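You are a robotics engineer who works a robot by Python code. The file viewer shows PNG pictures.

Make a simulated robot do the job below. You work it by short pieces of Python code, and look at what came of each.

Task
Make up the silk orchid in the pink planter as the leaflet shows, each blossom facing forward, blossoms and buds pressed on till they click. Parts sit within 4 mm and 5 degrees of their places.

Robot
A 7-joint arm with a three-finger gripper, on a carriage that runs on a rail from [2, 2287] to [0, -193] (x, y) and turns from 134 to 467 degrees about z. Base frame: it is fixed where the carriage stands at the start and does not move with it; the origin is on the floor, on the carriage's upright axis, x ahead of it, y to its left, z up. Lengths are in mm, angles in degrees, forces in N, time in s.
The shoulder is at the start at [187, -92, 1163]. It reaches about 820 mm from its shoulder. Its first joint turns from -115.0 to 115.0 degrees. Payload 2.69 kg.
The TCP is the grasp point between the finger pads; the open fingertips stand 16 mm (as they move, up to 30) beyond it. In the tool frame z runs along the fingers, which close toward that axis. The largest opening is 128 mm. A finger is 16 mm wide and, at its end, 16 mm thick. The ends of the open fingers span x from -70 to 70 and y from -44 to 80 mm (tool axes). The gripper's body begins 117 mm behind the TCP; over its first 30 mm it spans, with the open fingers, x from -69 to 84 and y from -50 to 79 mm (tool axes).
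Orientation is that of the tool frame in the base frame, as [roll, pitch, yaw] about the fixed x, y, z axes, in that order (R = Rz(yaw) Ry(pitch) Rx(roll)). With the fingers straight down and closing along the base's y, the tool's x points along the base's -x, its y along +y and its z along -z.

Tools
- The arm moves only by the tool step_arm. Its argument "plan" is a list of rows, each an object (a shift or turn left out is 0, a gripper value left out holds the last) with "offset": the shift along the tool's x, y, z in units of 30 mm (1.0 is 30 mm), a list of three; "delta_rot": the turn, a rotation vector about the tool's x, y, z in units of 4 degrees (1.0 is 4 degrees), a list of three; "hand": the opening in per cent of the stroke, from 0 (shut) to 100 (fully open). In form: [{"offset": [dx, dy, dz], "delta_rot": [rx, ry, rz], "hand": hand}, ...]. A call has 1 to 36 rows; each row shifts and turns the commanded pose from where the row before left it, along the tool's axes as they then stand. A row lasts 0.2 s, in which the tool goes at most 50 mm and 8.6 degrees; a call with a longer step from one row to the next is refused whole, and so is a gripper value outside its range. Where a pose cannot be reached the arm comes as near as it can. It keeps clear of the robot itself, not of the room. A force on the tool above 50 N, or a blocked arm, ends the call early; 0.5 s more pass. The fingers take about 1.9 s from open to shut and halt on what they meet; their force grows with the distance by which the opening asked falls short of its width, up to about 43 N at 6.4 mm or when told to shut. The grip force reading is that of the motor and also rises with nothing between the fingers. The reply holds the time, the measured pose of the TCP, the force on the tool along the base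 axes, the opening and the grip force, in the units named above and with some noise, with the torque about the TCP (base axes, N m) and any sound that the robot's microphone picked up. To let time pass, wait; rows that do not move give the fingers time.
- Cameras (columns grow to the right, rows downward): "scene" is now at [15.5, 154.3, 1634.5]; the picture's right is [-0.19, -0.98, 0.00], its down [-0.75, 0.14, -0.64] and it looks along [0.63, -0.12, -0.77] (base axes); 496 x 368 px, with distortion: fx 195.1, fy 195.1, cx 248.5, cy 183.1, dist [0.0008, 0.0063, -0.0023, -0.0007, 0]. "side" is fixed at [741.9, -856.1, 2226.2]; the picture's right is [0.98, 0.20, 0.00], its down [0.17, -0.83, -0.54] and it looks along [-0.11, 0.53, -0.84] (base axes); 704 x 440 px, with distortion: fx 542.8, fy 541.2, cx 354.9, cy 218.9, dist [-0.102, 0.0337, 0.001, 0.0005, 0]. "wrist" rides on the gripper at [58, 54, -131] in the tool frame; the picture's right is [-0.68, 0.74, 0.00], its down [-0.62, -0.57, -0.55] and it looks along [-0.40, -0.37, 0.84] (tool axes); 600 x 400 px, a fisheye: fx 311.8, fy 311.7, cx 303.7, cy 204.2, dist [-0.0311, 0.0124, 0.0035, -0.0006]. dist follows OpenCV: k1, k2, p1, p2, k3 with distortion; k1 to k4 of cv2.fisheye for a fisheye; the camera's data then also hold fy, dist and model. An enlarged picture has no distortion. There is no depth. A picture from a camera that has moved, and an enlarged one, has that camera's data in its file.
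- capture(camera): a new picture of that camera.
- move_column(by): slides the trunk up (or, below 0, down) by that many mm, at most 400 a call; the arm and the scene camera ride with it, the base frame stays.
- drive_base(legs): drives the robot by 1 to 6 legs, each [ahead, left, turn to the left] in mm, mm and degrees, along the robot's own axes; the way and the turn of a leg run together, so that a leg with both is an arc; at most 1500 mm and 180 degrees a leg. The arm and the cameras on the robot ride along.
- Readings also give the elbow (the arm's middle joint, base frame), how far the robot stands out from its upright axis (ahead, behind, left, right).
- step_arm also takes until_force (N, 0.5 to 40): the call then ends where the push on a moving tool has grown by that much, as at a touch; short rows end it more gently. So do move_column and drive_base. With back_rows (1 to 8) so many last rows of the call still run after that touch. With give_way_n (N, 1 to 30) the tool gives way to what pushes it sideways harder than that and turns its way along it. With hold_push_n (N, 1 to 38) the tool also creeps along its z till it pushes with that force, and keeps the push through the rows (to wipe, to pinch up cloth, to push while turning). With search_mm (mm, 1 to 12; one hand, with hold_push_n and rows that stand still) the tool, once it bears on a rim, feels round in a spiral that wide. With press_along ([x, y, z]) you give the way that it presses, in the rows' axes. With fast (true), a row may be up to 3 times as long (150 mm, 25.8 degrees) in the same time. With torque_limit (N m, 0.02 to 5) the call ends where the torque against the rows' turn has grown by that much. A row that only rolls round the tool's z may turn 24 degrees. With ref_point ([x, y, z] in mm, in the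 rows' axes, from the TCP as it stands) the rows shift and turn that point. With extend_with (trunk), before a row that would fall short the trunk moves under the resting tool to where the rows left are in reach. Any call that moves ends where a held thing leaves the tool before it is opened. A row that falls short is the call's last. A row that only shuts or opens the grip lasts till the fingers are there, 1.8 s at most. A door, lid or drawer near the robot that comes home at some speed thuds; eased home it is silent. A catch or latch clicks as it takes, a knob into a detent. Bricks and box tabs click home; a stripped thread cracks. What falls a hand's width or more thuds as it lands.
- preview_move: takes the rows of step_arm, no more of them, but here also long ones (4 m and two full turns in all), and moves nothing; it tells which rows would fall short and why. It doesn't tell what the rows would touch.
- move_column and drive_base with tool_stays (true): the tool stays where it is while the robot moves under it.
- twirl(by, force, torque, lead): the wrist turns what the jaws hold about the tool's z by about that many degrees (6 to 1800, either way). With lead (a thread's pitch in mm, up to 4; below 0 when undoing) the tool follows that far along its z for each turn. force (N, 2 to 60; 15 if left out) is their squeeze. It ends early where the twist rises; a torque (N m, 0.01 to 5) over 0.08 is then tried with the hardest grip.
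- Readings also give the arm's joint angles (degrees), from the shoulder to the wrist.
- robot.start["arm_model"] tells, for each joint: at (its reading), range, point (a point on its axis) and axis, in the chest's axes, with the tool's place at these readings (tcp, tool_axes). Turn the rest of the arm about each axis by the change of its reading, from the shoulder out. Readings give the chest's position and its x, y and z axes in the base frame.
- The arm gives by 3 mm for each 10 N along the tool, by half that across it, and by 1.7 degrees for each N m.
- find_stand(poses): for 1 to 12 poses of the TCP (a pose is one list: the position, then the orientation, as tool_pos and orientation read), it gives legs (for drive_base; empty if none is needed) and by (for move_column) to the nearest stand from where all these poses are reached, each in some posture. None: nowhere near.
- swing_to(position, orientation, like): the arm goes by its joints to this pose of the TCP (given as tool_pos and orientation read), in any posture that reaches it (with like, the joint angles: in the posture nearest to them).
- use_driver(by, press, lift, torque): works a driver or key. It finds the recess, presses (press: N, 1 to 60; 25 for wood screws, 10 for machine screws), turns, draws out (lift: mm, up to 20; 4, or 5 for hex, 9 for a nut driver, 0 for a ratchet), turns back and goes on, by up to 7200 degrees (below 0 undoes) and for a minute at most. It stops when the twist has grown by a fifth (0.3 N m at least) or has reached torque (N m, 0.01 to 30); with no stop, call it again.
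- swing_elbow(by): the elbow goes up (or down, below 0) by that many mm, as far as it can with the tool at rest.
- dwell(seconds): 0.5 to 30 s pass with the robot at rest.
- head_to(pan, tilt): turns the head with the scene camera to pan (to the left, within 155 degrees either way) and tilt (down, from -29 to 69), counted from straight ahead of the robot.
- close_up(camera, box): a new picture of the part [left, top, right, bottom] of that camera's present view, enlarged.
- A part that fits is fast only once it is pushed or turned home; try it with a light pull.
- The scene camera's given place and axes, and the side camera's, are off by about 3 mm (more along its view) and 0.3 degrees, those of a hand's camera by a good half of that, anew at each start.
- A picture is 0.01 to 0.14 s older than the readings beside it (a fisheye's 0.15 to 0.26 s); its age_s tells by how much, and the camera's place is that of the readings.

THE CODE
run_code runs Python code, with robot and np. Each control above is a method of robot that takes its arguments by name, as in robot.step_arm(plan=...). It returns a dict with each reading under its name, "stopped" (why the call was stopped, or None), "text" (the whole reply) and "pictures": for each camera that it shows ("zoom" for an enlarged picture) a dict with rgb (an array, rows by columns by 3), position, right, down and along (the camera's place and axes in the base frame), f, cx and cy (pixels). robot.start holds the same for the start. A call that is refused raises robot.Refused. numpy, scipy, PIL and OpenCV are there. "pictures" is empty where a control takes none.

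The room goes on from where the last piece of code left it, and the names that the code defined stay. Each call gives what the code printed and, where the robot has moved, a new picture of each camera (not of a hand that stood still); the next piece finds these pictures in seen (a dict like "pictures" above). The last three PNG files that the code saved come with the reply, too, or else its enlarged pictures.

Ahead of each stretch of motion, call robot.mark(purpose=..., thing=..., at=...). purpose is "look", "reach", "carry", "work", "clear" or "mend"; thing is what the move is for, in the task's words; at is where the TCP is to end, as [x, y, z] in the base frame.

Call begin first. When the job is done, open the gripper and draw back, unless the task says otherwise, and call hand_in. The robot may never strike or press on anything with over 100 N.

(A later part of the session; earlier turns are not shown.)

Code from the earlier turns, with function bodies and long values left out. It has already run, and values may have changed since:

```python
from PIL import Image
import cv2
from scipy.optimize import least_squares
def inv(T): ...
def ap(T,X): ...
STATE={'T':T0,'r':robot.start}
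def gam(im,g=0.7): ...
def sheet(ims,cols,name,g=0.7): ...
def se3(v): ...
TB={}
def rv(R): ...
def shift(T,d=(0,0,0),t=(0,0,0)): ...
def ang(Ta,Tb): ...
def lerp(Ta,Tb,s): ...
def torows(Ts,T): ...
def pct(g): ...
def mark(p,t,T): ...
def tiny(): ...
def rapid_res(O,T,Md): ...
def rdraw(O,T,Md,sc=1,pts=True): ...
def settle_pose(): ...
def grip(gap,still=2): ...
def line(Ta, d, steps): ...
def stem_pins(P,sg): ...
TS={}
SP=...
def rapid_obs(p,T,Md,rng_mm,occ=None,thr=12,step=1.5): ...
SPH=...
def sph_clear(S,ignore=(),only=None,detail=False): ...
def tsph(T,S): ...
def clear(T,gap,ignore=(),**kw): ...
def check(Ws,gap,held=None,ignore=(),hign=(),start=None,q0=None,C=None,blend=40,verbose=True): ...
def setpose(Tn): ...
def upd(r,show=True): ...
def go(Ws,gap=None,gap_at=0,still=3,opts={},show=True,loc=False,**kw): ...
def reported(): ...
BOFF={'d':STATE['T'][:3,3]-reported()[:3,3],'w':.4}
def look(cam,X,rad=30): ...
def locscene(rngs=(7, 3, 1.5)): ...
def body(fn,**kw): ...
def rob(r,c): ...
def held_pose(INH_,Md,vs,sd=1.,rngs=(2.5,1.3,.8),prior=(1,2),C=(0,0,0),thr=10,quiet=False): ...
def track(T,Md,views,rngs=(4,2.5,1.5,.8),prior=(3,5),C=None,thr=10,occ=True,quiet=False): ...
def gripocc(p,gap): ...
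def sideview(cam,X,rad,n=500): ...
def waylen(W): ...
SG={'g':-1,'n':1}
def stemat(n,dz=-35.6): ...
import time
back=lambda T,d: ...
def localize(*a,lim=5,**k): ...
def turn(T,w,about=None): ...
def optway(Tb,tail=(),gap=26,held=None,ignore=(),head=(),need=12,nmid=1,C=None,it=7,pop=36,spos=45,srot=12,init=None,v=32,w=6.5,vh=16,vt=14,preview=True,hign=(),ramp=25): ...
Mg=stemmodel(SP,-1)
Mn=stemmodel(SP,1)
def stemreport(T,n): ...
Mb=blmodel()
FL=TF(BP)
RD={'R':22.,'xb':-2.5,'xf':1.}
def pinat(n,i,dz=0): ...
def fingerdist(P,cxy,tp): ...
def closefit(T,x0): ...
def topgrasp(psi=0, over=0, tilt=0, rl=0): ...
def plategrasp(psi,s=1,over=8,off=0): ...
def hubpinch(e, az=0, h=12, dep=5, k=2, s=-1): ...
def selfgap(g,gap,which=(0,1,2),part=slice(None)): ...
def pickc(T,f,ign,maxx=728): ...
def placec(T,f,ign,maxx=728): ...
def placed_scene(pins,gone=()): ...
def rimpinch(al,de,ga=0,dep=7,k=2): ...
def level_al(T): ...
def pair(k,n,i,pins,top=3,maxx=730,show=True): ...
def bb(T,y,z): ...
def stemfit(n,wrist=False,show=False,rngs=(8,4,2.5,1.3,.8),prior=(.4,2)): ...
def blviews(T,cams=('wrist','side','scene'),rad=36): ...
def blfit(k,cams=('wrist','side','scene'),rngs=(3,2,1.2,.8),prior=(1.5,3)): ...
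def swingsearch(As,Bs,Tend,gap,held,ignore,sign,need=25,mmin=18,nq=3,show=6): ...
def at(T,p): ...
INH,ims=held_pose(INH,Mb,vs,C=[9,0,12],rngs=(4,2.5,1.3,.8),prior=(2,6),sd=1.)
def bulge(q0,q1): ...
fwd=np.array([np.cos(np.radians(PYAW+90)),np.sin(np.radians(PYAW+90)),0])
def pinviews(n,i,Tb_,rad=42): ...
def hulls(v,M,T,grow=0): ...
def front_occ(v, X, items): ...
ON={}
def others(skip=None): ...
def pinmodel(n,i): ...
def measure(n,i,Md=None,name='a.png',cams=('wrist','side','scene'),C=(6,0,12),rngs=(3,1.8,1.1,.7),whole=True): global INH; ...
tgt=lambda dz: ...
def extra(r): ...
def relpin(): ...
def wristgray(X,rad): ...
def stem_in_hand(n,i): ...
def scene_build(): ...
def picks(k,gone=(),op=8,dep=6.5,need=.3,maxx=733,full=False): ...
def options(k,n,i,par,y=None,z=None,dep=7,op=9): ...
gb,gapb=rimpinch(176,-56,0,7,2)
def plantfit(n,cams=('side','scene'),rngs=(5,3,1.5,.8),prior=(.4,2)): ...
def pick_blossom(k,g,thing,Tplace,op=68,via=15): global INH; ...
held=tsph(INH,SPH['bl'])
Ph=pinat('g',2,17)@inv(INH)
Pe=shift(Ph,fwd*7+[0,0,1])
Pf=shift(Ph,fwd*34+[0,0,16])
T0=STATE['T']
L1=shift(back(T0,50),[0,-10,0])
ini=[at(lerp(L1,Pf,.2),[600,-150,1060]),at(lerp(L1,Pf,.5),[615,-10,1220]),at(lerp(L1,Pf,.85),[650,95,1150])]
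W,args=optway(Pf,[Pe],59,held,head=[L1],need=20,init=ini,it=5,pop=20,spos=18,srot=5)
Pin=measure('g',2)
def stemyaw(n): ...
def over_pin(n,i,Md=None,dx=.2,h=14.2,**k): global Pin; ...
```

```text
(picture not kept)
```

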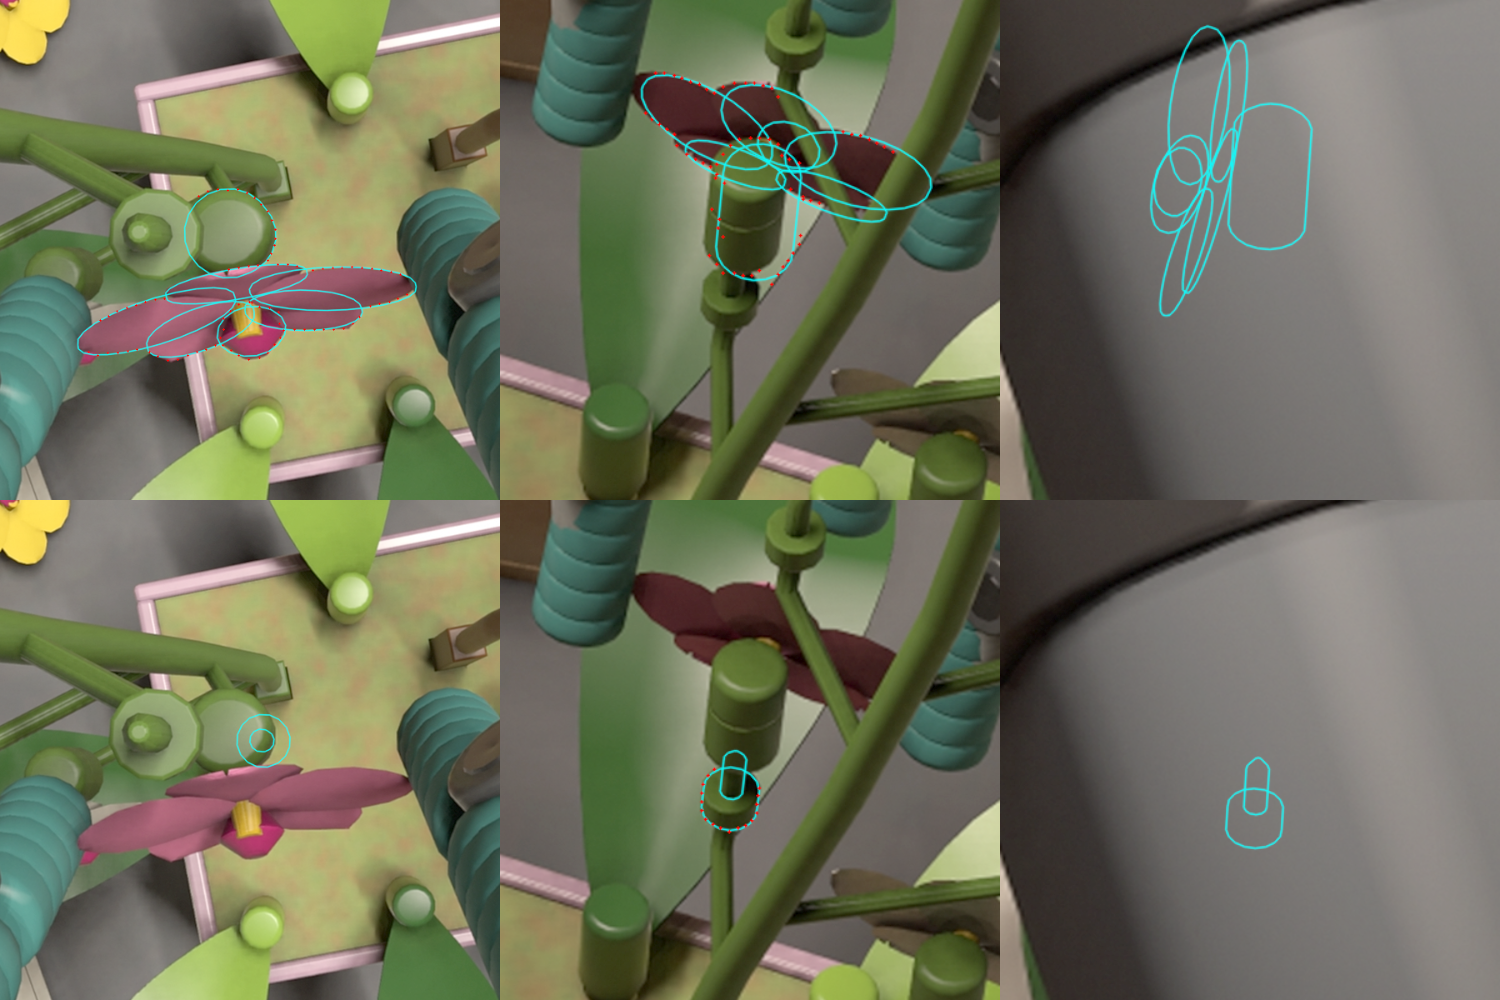

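```python
def runrows(rows,opts={},show=True):
    tiny();P0=STATE['T'].copy();P=P0.copy();stopped=False;R0=reported();heard=[]
    while rows:
        n=len(rows) if len(rows)<=36 else min(36,(len(rows)+1)//2)
        r=upd(robot.step_arm(plan=rows[:n],**opts),show);heard+=[r['heard']] if 'heard' in r else []
        for w in rows[:n]: P=P@se3(np.r_[np.array(w.get('offset',[0,0,0]))*30,np.array(w.get('delta_rot',[0,0,0]))*4])
        rows=rows[n:]
        if r['stopped'] or any(k.startswith('out of reach') for k in r): print('STOPPED',(r['stopped'] or 'reach')[:70]);stopped=True;break
    settle_pose();short=np.linalg.norm(P[:3,3]-P0[:3,3])<45 and ang(P,P0)<8;r['heard_all']=heard
    Tm=shift(reported(),P0[:3,3]-R0[:3,3]) if short else shift(reported(),BOFF['d']);d=np.linalg.norm(P[:3,3]-Tm[:3,3])
    if short and not stopped and d<5 and not any(k in opts for k in('hold_push_n','give_way_n')): setpose(lerp(Tm,P,.95))
    elif short and stopped:
        u=P[:3,3]-P0[:3,3];L=np.linalg.norm(u)+1e-9;setpose(lerp(Tm,lerp(P0,P,np.clip((Tm[:3,3]-P0[:3,3])@u/L**2,0,1)),.8))
    elif stopped or d>4.5 or any(k in opts for k in('hold_push_n','give_way_n')):
        setpose(Tm)
        if not stopped and d>4.5: print('   off the aim by',Tm[:3,3]-P[:3,3])
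    else: setpose(lerp(Tm,P,.7))
    return r
def measure(n,i,Md=None,name='a.png',cams=('wrist','side','scene'),C=(6,0,12),rngs=(4,2.4,1.4,.9,.7),sh=1.2,ss=.25,si=(.7,1.5)):
    global INH
    Md=Md or Mb;M=Mg if n=='g' else Mn;Tn=STATE['T'].copy();Tb_=Tn@INH;pc=pinat(n,i)[:3,3];S0=TS[n].copy();I0=INH.copy()
    sv=[v for v in [sideview('wrist',pc+[0,0,10],90,800),sideview('wrist',ap(S0,[5,SG[n]*20,170]),170,800)]+[sideview(c,ap(S0,[5,SG[n]*25,190]),165,1000) for c in cams if c!='wrist'] if v is not None]
    bv=[v for v in pinviews(n,i,Tb_) if v['cam'] in cams]
    Pv=se3([0,0,25,0,0,0]);Cs=se3([0,0,18,0,0,0]);Cc=se3([*C,0,0,0])
    gt=lambda x:Tn@Pv@se3(x[:6])@inv(Pv);gs=lambda x:S0@Cs@se3(x[6:12])@inv(Cs);gi=lambda x:I0@Cc@se3(x[12:])@inv(Cc)
    W_=lambda x,p:Tn@inv(gt(x)) if p['cam']=='wrist' else np.eye(4)
    x=np.zeros(18);pri=np.r_[[sh]*3,[.2]*3,[.35]*3,ss,ss,ss*3,[si[0]]*3,[si[1]]*3];g0=[gripocc(p,p['gap']) for p in sv];g1=[gripocc(p,p['gap']) for p in bv]
    for rg in rngs:
        Os=[];Tb_=gt(x)@gi(x);TS[n]=gs(x)
        for p,oc in zip(sv,g0):
            w=W_(x,p);oc=oc+hulls(p,Md,w@Tb_)+[h for (a,b),R in ON.items() for h in hulls(p,Mb if b<6 else MBUD,w@TS[a]@R)]
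            Os.append((rapid_obs(p,w@gs(x),M,rg+(.6 if p['cam']!='wrist' else 0),oc,thr=10,step=2.),0))
        for p,oc in zip(bv,g1):
            w=W_(x,p);Os.append((rapid_obs(p,w@Tb_,Md,rg+(.6 if p['cam']!='wrist' else 0),oc+front_occ(p,ap(w@Tb_,C),[(m,w@T) for m,T in others()]),thr=10,step=1.),1))
        def f(x): return np.concatenate([rob(rapid_res(O,W_(x,O['p'])@(gt(x)@gi(x) if b else gs(x)),Md if b else M),max(1.5,rg*1.5))*(1 if b else .6) for O,b in Os]+[x/pri*2.5])
        s=least_squares(f,x,x_scale='jac',max_nfev=12);x=s.x
    TS[n]=gs(x);INH=gi(x);ims=[rdraw(O,W_(x,O['p'])@gt(x)@INH,Md) for O,b in Os if b];setpose(gt(x));Tb_=STATE['T']@INH
    print('   hand',x[:6].round(2),'in hand',x[12:].round(2));stemreport(TS[n],n)
    bv=[v for v in pinviews(n,i,Tb_) if v['cam'] in cams]
    for v in bv: v['occ']=hulls(v,Md,Tb_)+front_occ(v,pc+[0,0,12],others())
    Pm=pinmodel(n,i);Tp,Os=track(TS[n],Pm,bv,prior=(.3,.01),C=Pm['c'],quiet=True,rngs=(1.5,1,.6));dp_=Tp[:3,3]-TS[n][:3,3];print('   pin alone',dp_.round(2),[sum(len(c) for c in O['con']) for O in Os])
    Pin=shift(pinat(n,i),dp_);Rel=inv(Pin)@Tb_;print('   hub - pin',Rel[:3,3].round(2),'rot',np.degrees(rv(Rel[:3,:3])).round(1));scene_build()
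    if name: sheet([cv2.resize(m,(500,500)) for m in ims]+[cv2.resize(rdraw(O,Tp,Pm),(500,500)) for O in Os],len(ims),name)
    return Pin
INH=INH@se3([0,0,-1.3,.5,-.2,0]);setpose(shift(STATE['T'],[-2.6,2.4,-.3]));localize();t0=time.time()
Pin=measure('g',2);print(time.time()-t0)
```

```text
seen: shift [ 0.29 -0.25 -0.05] [-0.15  0.32 -0.04] sd [0.38 0.48 0.24] n 228 / 232 br:19 lr:110 lr3:6 lr4:24 sr:69
   hand [-0.05 -0.09  0.57 -0.12 -0.24  0.29] in hand [-0.01 -0.11  0.26 -0.14  0.    0.08]
g foot-hole [ -0.8    0.01 -36.53] rot err [-0.13  1.24 -0.46]
   pin alone [-0.1   0.07  0.06] [0, 17, 0]
   hub - pin [ 0.17 -0.67 13.63] rot [ 0.1  0.1 -0.6]
32.45566940307617
at 285 s; pictures: a.png
```

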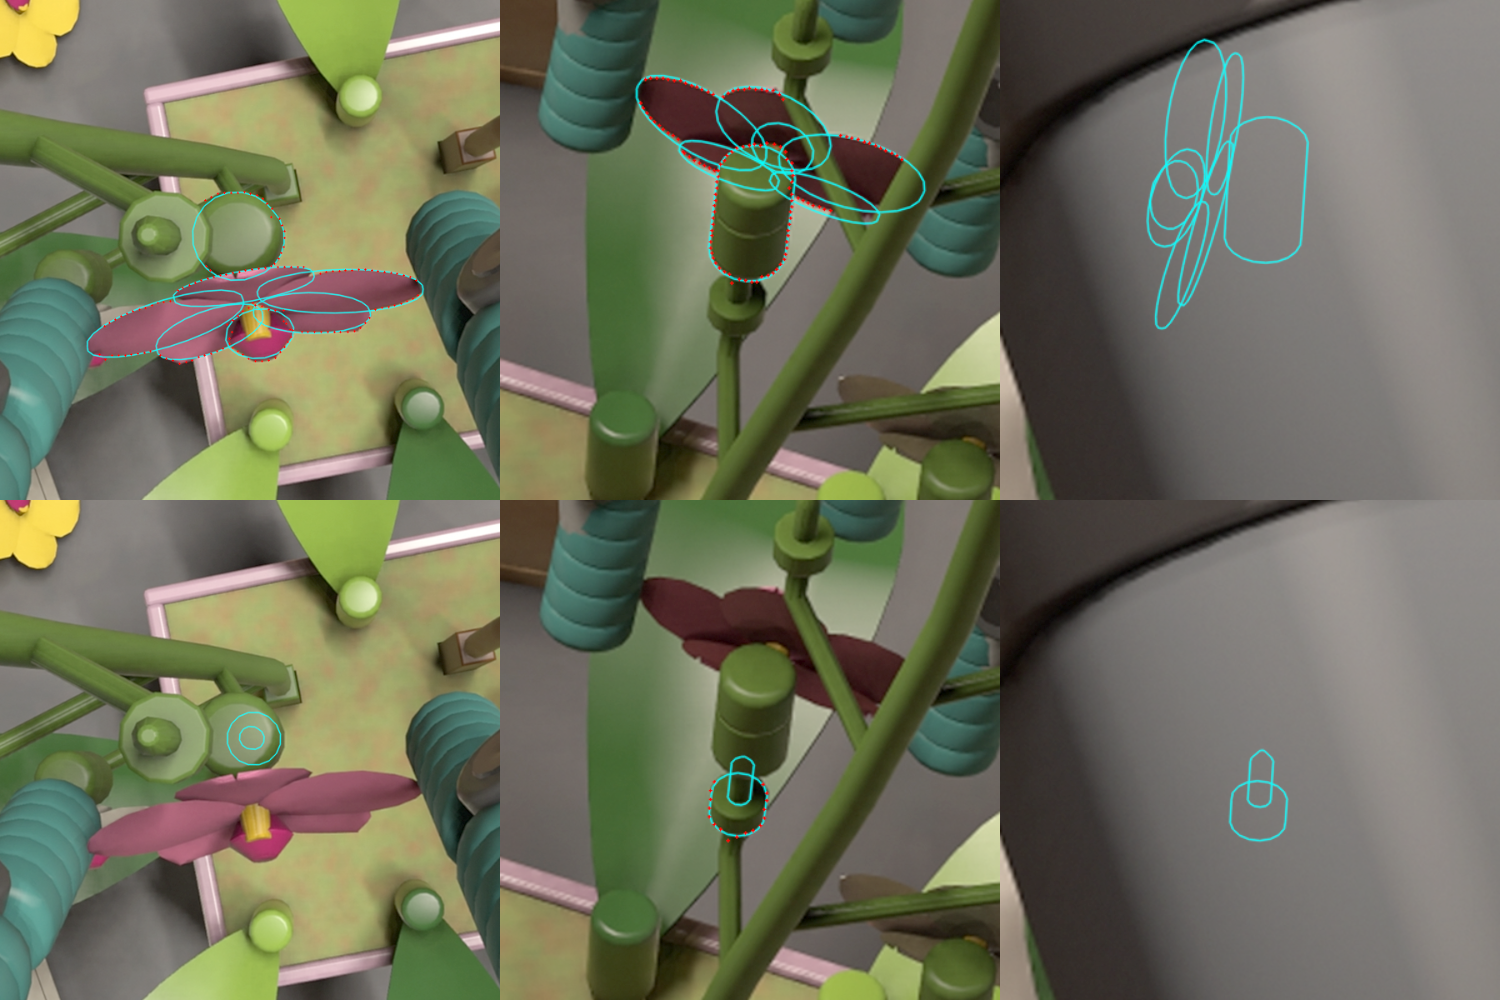

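```python
def press(n,i,thing,force=4,deep=-3.5):
    mark('work',thing,tgt(0));h=(inv(Pin)@STATE['T']@INH)[2,3]
    zs=[min(h,14)-.3]+list(np.arange(12.5,8,-1.))+list(np.arange(7.5,3,-1.5))+list(np.arange(2,deep,-1.))
    r=runrows(torows([tgt(z) for z in zs],STATE['T']),{'until_force':force});relpin();print('   heard',r['heard_all']);return bool(r['heard_all'])
def rawcrop(cam,X,rad):
    p=look(cam,X,rad);return p
def pullcheck(n,i,lift=2.5):
    Tb_=STATE['T']@INH;X=ap(Tb_,[0,0,2]);a=[sideview(c,X,24,400) for c in('side','scene')];w0=robot.capture(camera='wrist')['pictures']['wrist']['rgb'];T0_=STATE['T'].copy()
    r=runrows(torows(line(T0_,Pin[:3,2],np.arange(.5,lift+.1,.5)),T0_)+[{'offset':[0,0,0]}]*3,{'until_force':4});print('   pull',extra(r))
    b=[sideview(c,X,24,400) for c in('side','scene')];w1=robot.capture(camera='wrist')['pictures']['wrist']['rgb']
    d=np.stack([gam(w0).mean(2),gam(w1).mean(2),gam(w1).mean(2)],2).astype(np.uint8)
    top=np.hstack([gam(v['rgb']) for v in (a[0],b[0],a[1],b[1]) if v is not None]);d=cv2.resize(d,(1200,800),interpolation=cv2.INTER_CUBIC);can=np.zeros((1200,1600,3),np.uint8);can[:400,:top.shape[1]]=top;can[400:,:1200]=d;Image.fromarray(can).save('a.png')
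Pin=Pin@se3([.2,0,0,0,0,-.3])
if press('g',2,'pink blossom'): pullcheck('g',2)
```

```text
t 289.0 pos [660.9, 56.5, 1026.7] F [0.1, -0.8, 0.4] M [-0.09, -0.12, 0.03] gap 60.9 gf 42.9 q [-2, -8, 51, 53, -50, 104, -133] {'heard': 'snap'}
STOPPED stopped in row 15: the force on the tool changed by as much as was ask
   hub - pin [ 0.27 -0.03 -0.48] rot [-0.1  0.1 -0. ]
   heard ['snap']
t 291.2 pos [661.6, 57.0, 1029.2] F [1.19, -0.61, -0.77] M [-0.05, -0.2, 0.03] gap 60.9 gf 43.0 q [-1, -7, 51, 52, -50, 105, -134] 
   pull ['mean force: [1.19, -0.61, -0.77]']
at 291 s; pictures: scene, wrist, side, z.png, a.png
```

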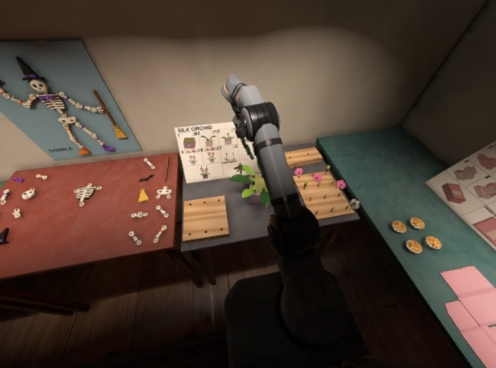

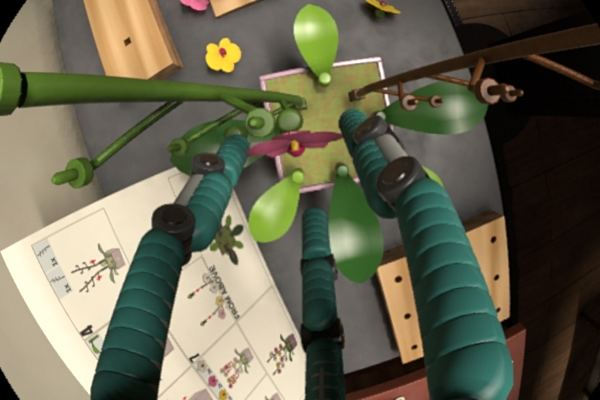

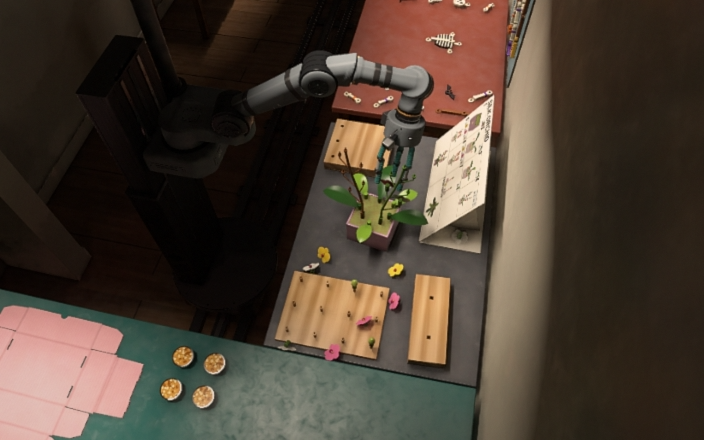

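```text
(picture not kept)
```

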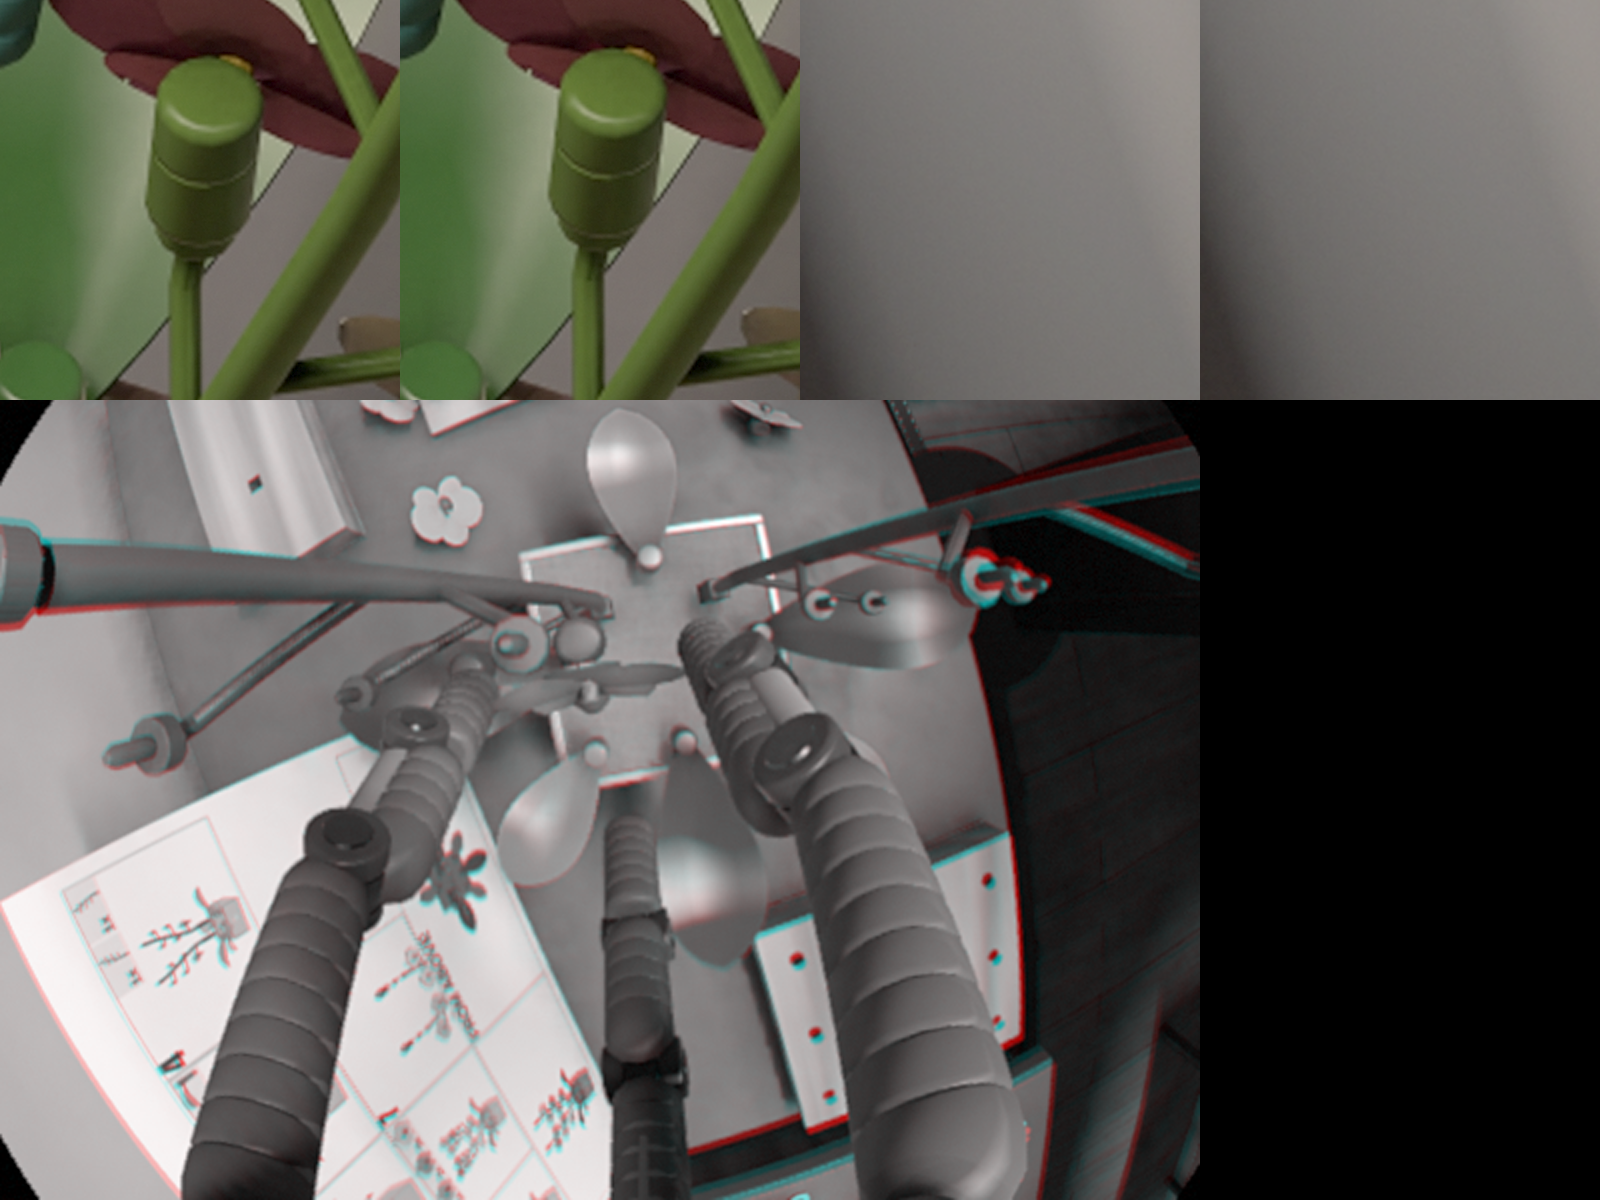

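```python
def release(n,i,thing,gap=67,drop=3.4):
    Tl=STATE['T'].copy();runrows(torows(line(Tl,-Pin[:3,2],np.arange(.7,drop+.3,.7)),Tl),{'until_force':3})
    ON[n,i]=se3([*stem_pins(SP,SG[n])[i],0,0,0]);mark('clear',thing,back(STATE['T'],40));runrows([{'hand':pct(gap)},{'offset':[0,0,0]}]);scene_build()
release('g',2,'pink blossom')
for par in ((330,56,10),(330,56,5),(326,50,5)):
    print(par);options('P3','n',1,par,-110,1158,dep=6.5,op=8)
```

```text
t 292.9 pos [661.7, 57.1, 1027.0] F [1.3, -1.1, -0.7] M [-0.11, -0.28, 0.06] gap 60.9 gf 43.1 q [-1, -8, 51, 53, -50, 104, -133] 
STOPPED stopped in row 5: the force on the tool changed by as much as was aske
t 294.3 pos [661.4, 56.7, 1027.1] F [0.2, -0.09, 0.14] M [0.02, 0.04, 0.03] gap 67.4 gf 0.1 q [-1, -8, 50, 53, -49, 104, -133] 
(330, 56, 10)
k 2 3.1 peg31 2.3 stem_n turn from here 121 carry 52
    pick [(25, [15, 1, 76, 49, -21, 69, -26]), (6, [40, -31, 84, 32, -158, -82, -157])]
    place [(45, [-20, -3, 48, 69, -40, 103, 49]), (20, [15, -48, 60, 44, -142, -123, -49])]
k 1 3.1 peg31 2.3 stem_n turn from here 18 carry 52
    pick [(25, [15, 1, 76, 49, -21, 69, -146]), (6, [40, -31, 84, 32, -158, -82, 83])]
    place [(45, [-20, -3, 48, 69, -40, 103, -71]), (9, [20, -54, 65, 33, -135, -133, -162])]
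k 0 3.1 peg31 -1.2 stem_g turn from here 121 carry 52
    pick [(25, [15, 1, 76, 49, -21, 69, 94]), (6, [40, -31, 84, 32, -158, -82, -37])]
    place [(20, [-55, 43, 57, 51, -50, 114, 152]), (20, [15, -48, 60, 44, -142, -123, 71])]
(330, 56, 5)
k 2 3.2 peg31 2.0 stem_n turn from here 120 carry 52
    pick [(16, [15, -1, 80, 40, -29, 78, -24]), None]
    place [(33, [-20, -2, 55, 57, -46, 117, 40]), (24, [0, -28, 59, 48, -140, -125, -52])]
k 1 3.2 peg31 2.0 stem_n turn from here 14 carry 52
    pick [(16, [15, -1, 80, 40, -29, 78, -144]), None]
    place [(33, [-20, -2, 55, 57, -46, 117, -80]), (8, [10, -40, 67, 32, -129, -141, -159])]
k 0 3.2 peg31 -8.2 stem_g turn from here 121 carry 52
    pick [(16, [15, -1, 80, 40, -29, 78, 96]), None]
    place [(21, [-40, 25, 58, 50, -52, 121, 151]), (24, [0, -28, 59, 48, -140, -125, 68])]
(326, 50, 5)
k 2 1.8 br 1.7 stem_n turn from here 117 carry 52
    pick [(32, [10, 2, 73, 56, -31, 63, -16]), None]
    place [(19, [-25, 2, 64, 43, -62, 135, 25]), (19, [-25, 2, 64, 43, -141, -135, -55])]
k 1 1.8 br 1.7 stem_n turn from here 9 carry 52
    pick [(32, [10, 2, 73, 56, -31, 63, -136]), None]
    place [(19, [-25, 2, 64, 43, -62, 135, -95]), (6, [-10, -17, 66, 37, -134, -142, -166])]
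k 0 1.8 br 1.7 stem_n turn from here 123 carry 52
    pick [(32, [10, 2, 73, 56, -31, 63, 104]), None]
    place [(19, [-25, 2, 64, 43, -62, 135, 145]), (19, [-25, 2, 64, 43, -141, -135, 65])]
at 294 s; pictures: scene, wrist, side, z.png
```

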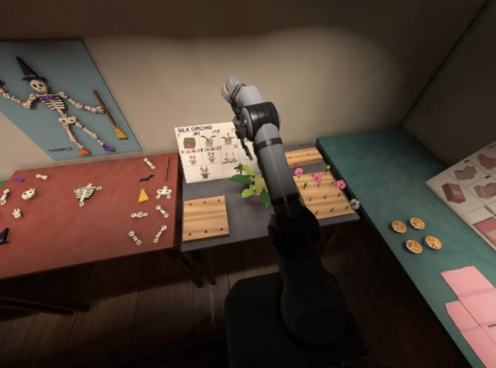

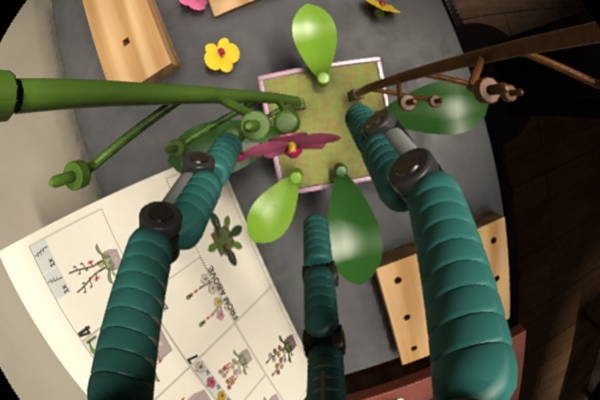

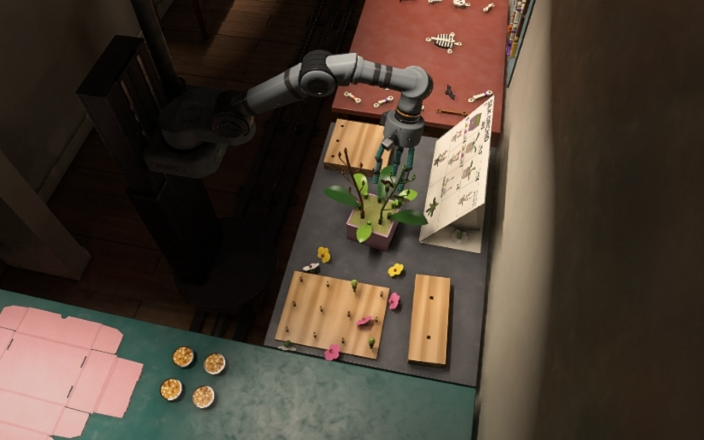

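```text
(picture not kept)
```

```python
RD['R']=25.2
gb,gapb=rimpinch(330,56,9,6.5,2);G=TB['P3']@gb;print(gapb,clear(G,68,('P3',),detail=True),clear(G,58,('P3',),detail=True))
ims=stemfit('g',False,rngs=(4,2,1));scene_build();T0=STATE['T']
T1=shift(back(T0,24),fwd*10+[1.5,0,0]);print([clear(lerp(T0,T1,s),67,detail=True) for s in(0,.3,.6,1)])
Pre=back(G,70);Tt=at(lerp(T1,Pre,.5),[615,45,1228])
print([clear(shift(Tt,[0,-d,0]),68)[:2] for d in (0,30,60,90,120)],bb(Tt,73,1158))
W,args=optway(Tt,[],68,head=[T1],need=22,init=[at(lerp(T1,Tt,.45),[655,105,1150])],it=4,pop=16,spos=15,srot=5);print(waylen(W));check(W,68,blend=args['blend'])
```

```text
59.95784337874704 {'br': 4.4, 'U2': 13.8, 'peg31': 5.9} {'table': 14.6, 'br': 3.9, 'U2': 13.5, 'peg31': 2.6}
g foot-hole [ -0.92  -0.   -36.48] rot err [-0.53  1.24 -1.73]
[{'stem_g': 7.8, 'g2': 3.4}, {'stem_g': 14.9, 'g2': 4.4}, {'g2': 7.6}, {}]
[(np.float64(71.76617949738815), 'stem_n'), (np.float64(58.453932911337155), 'stem_g'), (np.float64(53.703840060372386), 'stem_g'), (np.float64(62.34861341313166), 'stem_g'), (np.float64(80.50727459629069), 'stem_g')] [None, None]
(np.float64(360.6362721663917), np.float64(719.8044910815311), (np.float64(-2.414328870622967), 'stem_g', np.float64(18.6))) []
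Traceback (most recent call last):
  File "code185", line 7, in <module>
    W,args=optway(Tt,[],68,head=[T1],need=22,init=[at(lerp(T1,Tt,.45),[655,105,1150])],it=4,pop=16,spos=15,srot=5);print(waylen(W));check(W,68,blend=args['blend'])
           ~~~~~~^^^^^^^^^^^^^^^^^^^^^^^^^^^^^^^^^^^^^^^^^^^^^^^^^^^^^^^^^^^^^^^^^^^^^^^^^^^^^^^^^^^^^^^^^^^^^^^^^
  File "code118", line 35, in optway
    tiny();print(cost(mu,True),why[:6]);raise RuntimeError('no way')
                                        ^^^^^^^^^^^^^^^^^^^^^^^^^^^^
RuntimeError: no way
at 294 s; pictures: z.png
```

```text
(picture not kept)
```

```python
o=[]
for s in (0,.3,.6,1):
    for x in (590,605,620):
        for z in (1160,1175,1190,1205):
            Tt=turn(at(lerp(T1,Pre,s),[x,85,z]),[0,-10,0]);c=min(clear(shift(Tt,[0,-d,0]),68)[0] for d in range(0,181,20));b=bb(Tt,73,1158)[0]
            if b and c>22: o.append((z,round(c),s,x,b))
for r in sorted(o,key=lambda r:-r[4][0])[:12]: print(r)
```

```text
(1160, 27, 1, 620, (42, [-15, 18, 24, 67, -33, 101, -26]))
(1160, 30, 0, 620, (40, [-5, -8, 28, 64, -54, 109, -132]))
(1175, 29, 1, 620, (40, [0, -3, 23, 64, -35, 106, -22]))
(1160, 27, 0.6, 605, (39, [-5, -1, 26, 63, -44, 112, -70]))
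(1190, 23, 1, 605, (39, [10, -18, 22, 63, -38, 110, -19]))
(1205, 23, 1, 590, (38, [-20, 25, 20, 62, -38, 114, -34]))
(1205, 32, 1, 605, (36, [0, -4, 21, 60, -40, 115, -26]))
(1190, 25, 0, 605, (35, [0, -16, 26, 59, -59, 119, -137]))
(1175, 33, 0, 620, (35, [-5, -8, 28, 59, -57, 115, -136]))
(1190, 34, 1, 620, (35, [0, -3, 24, 59, -38, 112, -25]))
(1205, 28, 0, 590, (34, [5, -23, 24, 58, -62, 124, -138]))
(1175, 31, 0.6, 605, (34, [-5, -1, 27, 58, -47, 118, -74]))
at 294 s; pictures: none, as the robot has not moved
```

```python
Tt=turn(at(lerp(T1,Pre,.6),[614,85,1183]),[0,-10,0]);print(min(clear(shift(Tt,[0,-d,0]),68)[0] for d in range(0,191,10)))
Wc=[T1,at(lerp(T1,Tt,.4),[650,105,1110]),Tt];args=dict(v=[14,30,30],w=7,blend=[14,60]);check(Wc,68,blend=args['blend'])
mark('reach','pink blossom',G);go(Wc,still=0,**args)
body(robot.drive_base,legs=[[0,-188,0]]);locscene()
W,args=optway(Pre,[back(G,40)],68,need=20,it=4,pop=16,spos=25,srot=6);print(waylen(W));check(W,68,blend=args['blend'])
```

```text
28.893767050708494
  leg 0 {'hand': (3.8, 'g2', 0.0)}
  leg 1 {'hand': (20.0, 'g2', 1.06)}
  leg 2 {'hand': (26.4, 'stem_g', 2.04)}
  ik err 0.2 q [-10.   6.  31.  50. -51. 125. -80.]
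Traceback (most recent call last):
  File "code67", line 13, in go
    r=runrows(rows,opts,show)
  File "code182", line 2, in runrows
    tiny();P0=STATE['T'].copy();P=P0.copy();stopped=False;R0=reported();heard=[]
                                                             ~~~~~~~~^^
  File "code73", line 2, in reported
    def reported(): return lerp(tool_of(CUR['wrist']),pose_of(STATE['r']),.35)
                                ~~~~~~~^^^^^^^^^^^^^^
  File "code30", line 35, in tool_of
    def tool_of(p): return shift(Tt(p),t=DEL['wrist'][:3]+FOFF)
                                 ~~^^^
TypeError: 'numpy.ndarray' object is not callable
at 294 s; pictures: scene, wrist, side, z.png
```

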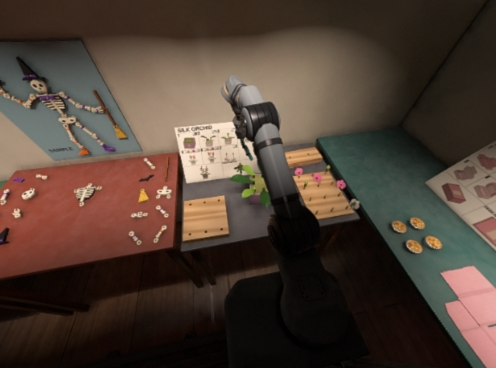

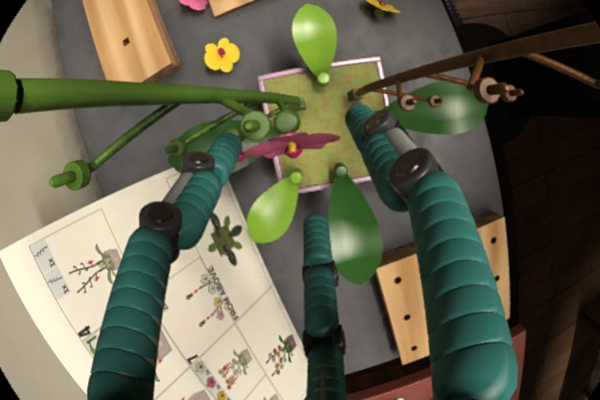

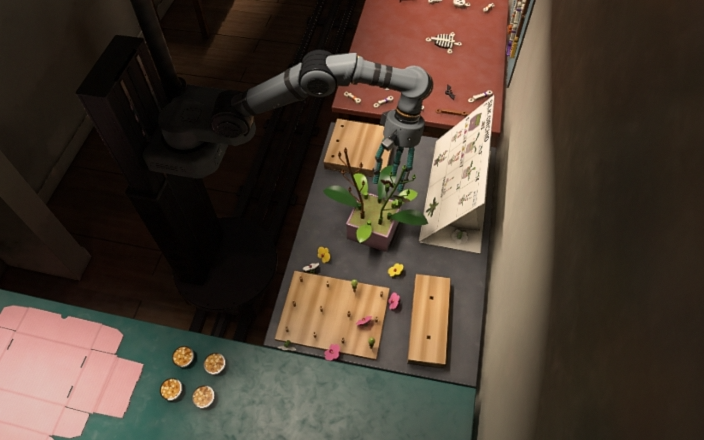

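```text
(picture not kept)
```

```python
import linecache,ast
Ttop=Tt.copy();defs={}
for name in sorted([k for k in linecache.cache if k.startswith('code')],key=lambda s:int(s[4:]) if s[4:].isdigit() else 0):
    src=''.join(linecache.cache[name][2])
    try: tree=ast.parse(src)
    except Exception: continue
    for nd in tree.body:
        if isinstance(nd,ast.FunctionDef): defs[nd.name]=(name,ast.get_source_segment(src,nd))
        elif isinstance(nd,ast.Assign) and isinstance(nd.value,ast.Lambda) and isinstance(nd.targets[0],ast.Name): defs[nd.targets[0].id]=(name,ast.get_source_segment(src,nd))
lost=[k for k in defs if not callable(globals().get(k))];print(len(defs),lost)
for k in lost: print(defs[k])
for k in ('Tt','over'):
    if k in lost: exec(defs[k][1],globals())
print(reported()[:3,3],STATE['T'][:3,3])
```

```text
228 ['Tt', 'T2', 'over']
('code28', "def Tt(p): return Tcam({'position':p['position'],'right':p.get('Rm',camR(p))[:,0],'down':p.get('Rm',camR(p))[:,1],'along':p.get('Rm',camR(p))[:,2]})@inv(TCW)")
('code41', 'def T2(c): return se3([c[0],c[1],0,0,0,c[2]])')
('code109', "def over(v,Ls,col=(0,255,255),size=500,closed=False):\n    im=cv2.resize(gam(v['rgb']),(size,size),interpolation=cv2.INTER_CUBIC);k=size/v['rgb'].shape[0]\n    for X in Ls:\n        uv=(proj(v,np.atleast_2d(X))+.5)*k-.5\n        if len(uv)==1: cv2.circle(im,tuple(np.round(uv[0]*16).astype(int)),32,col,-1,cv2.LINE_AA,4)\n        else: cv2.polylines(im,[np.round(uv*16).astype(np.int32)],closed,col,1,cv2.LINE_AA,4)\n    return im")
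[ 661.18   56.5  1027.33] [ 658.98   57.33 1026.3 ]
at 294 s; pictures: none, as the robot has not moved
```

```python
exec(defs['T2'][1],globals())
mark('reach','pink blossom',G);go(Wc,still=0,**args)
body(robot.drive_base,legs=[[0,-188,0]]);locscene()
W,args=optway(Pre,[back(G,40)],68,need=20,it=4,pop=16,spos=25,srot=6);print(waylen(W));check(W,68,blend=args['blend'])
```

```text
t 298.0 pos [615.7, 84.0, 1183.5] F [-0.6, -0.2, -0.3] M [-0.01, 0.0, -0.02] gap 67.4 gf 0.1 q [-11, 8, 32, 48, -52, 127, -82] 
   pose [ 614.37   84.56 1183.27] err [ 0.37 -0.44  0.27] [0.01 0.03 0.03]
t 299.9 pos [615.2, -106.5, 1183.0] F [-0.9, 0.3, -0.5] M [0.02, -0.01, 0.02] gap 67.4 gf 0.1 q [-11, 8, 32, 48, -52, 127, -82] 
   chest [-0.7, -116.9, 1156.9] base [0.3, -118.3, -0.6] 
   head camera offset [ 1.15 -0.81  1.48  0.01  0.11  0.05] med 0.27 338
   way 1 len 483 pen 0 ('U2', np.float64(32.3)) [[645.0, -202.0, 1031.0], [675.0, -297.0, 878.0]]
(393, 47)
  leg 0 {}
  leg 1 {'hand': (37.6, 'U2', 1.93)}
  leg 2 {'hand': (15.3, 'peg31', 3.0)}
  ik err 0.2 q [ -2.  22.  75.  40. -26.  81. -34.]
at 300 s; pictures: scene, wrist, side, z.png
```

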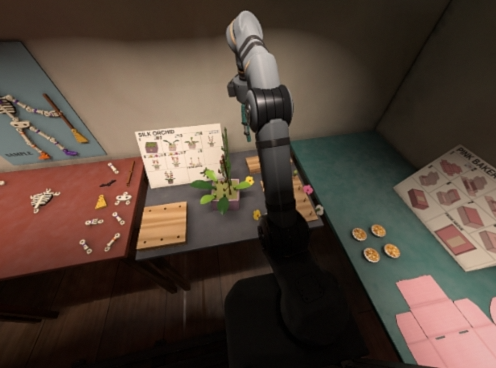

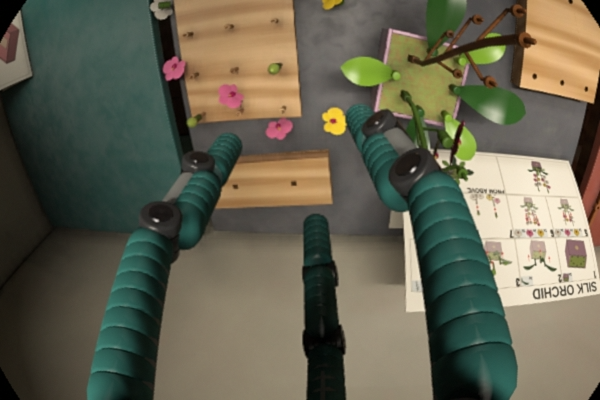

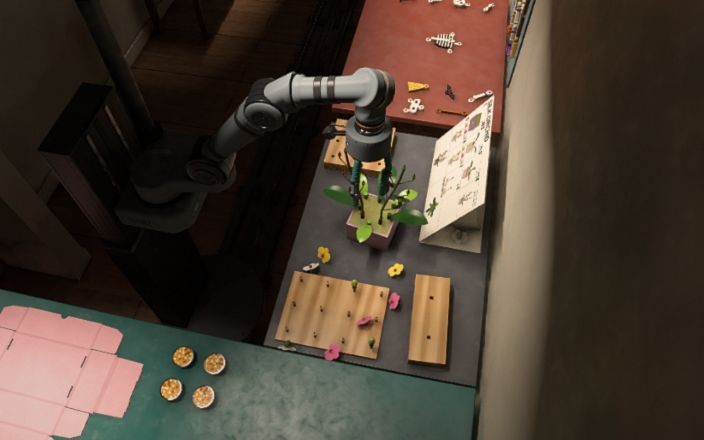

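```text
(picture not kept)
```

```python
go(W,loc=True,**args)
ims=blfit('P3');G=TB['P3']@gb;print(np.round(inv(STATE['T'])@G,2),clear(G,68,('P3',),detail=True),clear(G,57,('P3',),detail=True))
sheet(ims+plantfit('g'),4,'a.png')
```

```text
t 303.7 pos [673.7, -298.4, 849.7] F [0.19, 0.1, -0.37] M [0.0, 0.01, 0.05] gap 67.4 gf 0.0 q [-2, 22, 75, 40, -26, 81, -34] 
   seen: shift [-0.83 -0.21  0.85] [0.02 0.05 0.17] sd [0.16 0.25 0.12] n 185 / 185 br:80 sr:105
   pose [ 671.53 -298.15  849.72] err [-0.69 -0.25  1.22] [-0.    0.09  0.19]
P3 moved [0.24 0.13 0.07] [-0.3  0.  -0.1]
[[ 1.   -0.01 -0.   -0.98]
 [ 0.01  1.   -0.    0.62]
 [ 0.    0.    1.   41.02]
 [ 0.    0.    0.    1.  ]] {'br': 4.6, 'U2': 13.9, 'peg31': 5.8} {'table': 14.8, 'br': 4.1, 'U2': 13.6, 'peg31': 2.2}
g foot-hole [ -0.7   -0.44 -36.26] rot err [-0.58  1.22 -0.73]
   g 1 on pin [0.6 0.1 0.6] rot to stem [ 0.5 -1.1  1.5] to planter [ 1.6 -0.4  0.8] [91, 26]
   g 2 on pin [-0.3 -0.1  1.1] rot to stem [-0.2 -1.  -0. ] to planter [ 0.9 -0.3 -0.7] [87, 52]
at 304 s; pictures: scene, wrist, side, z.png, a.png
```

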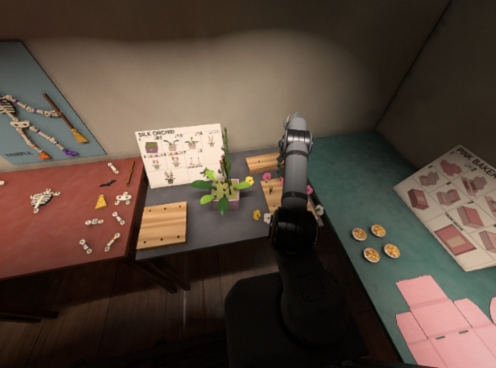

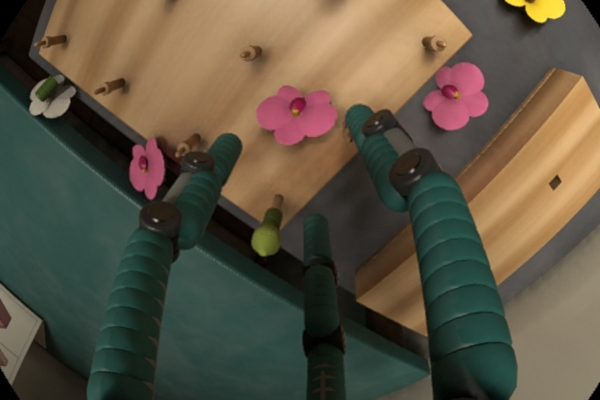

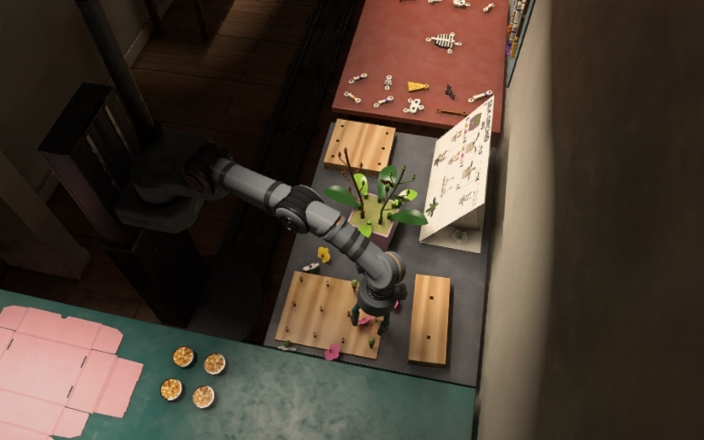

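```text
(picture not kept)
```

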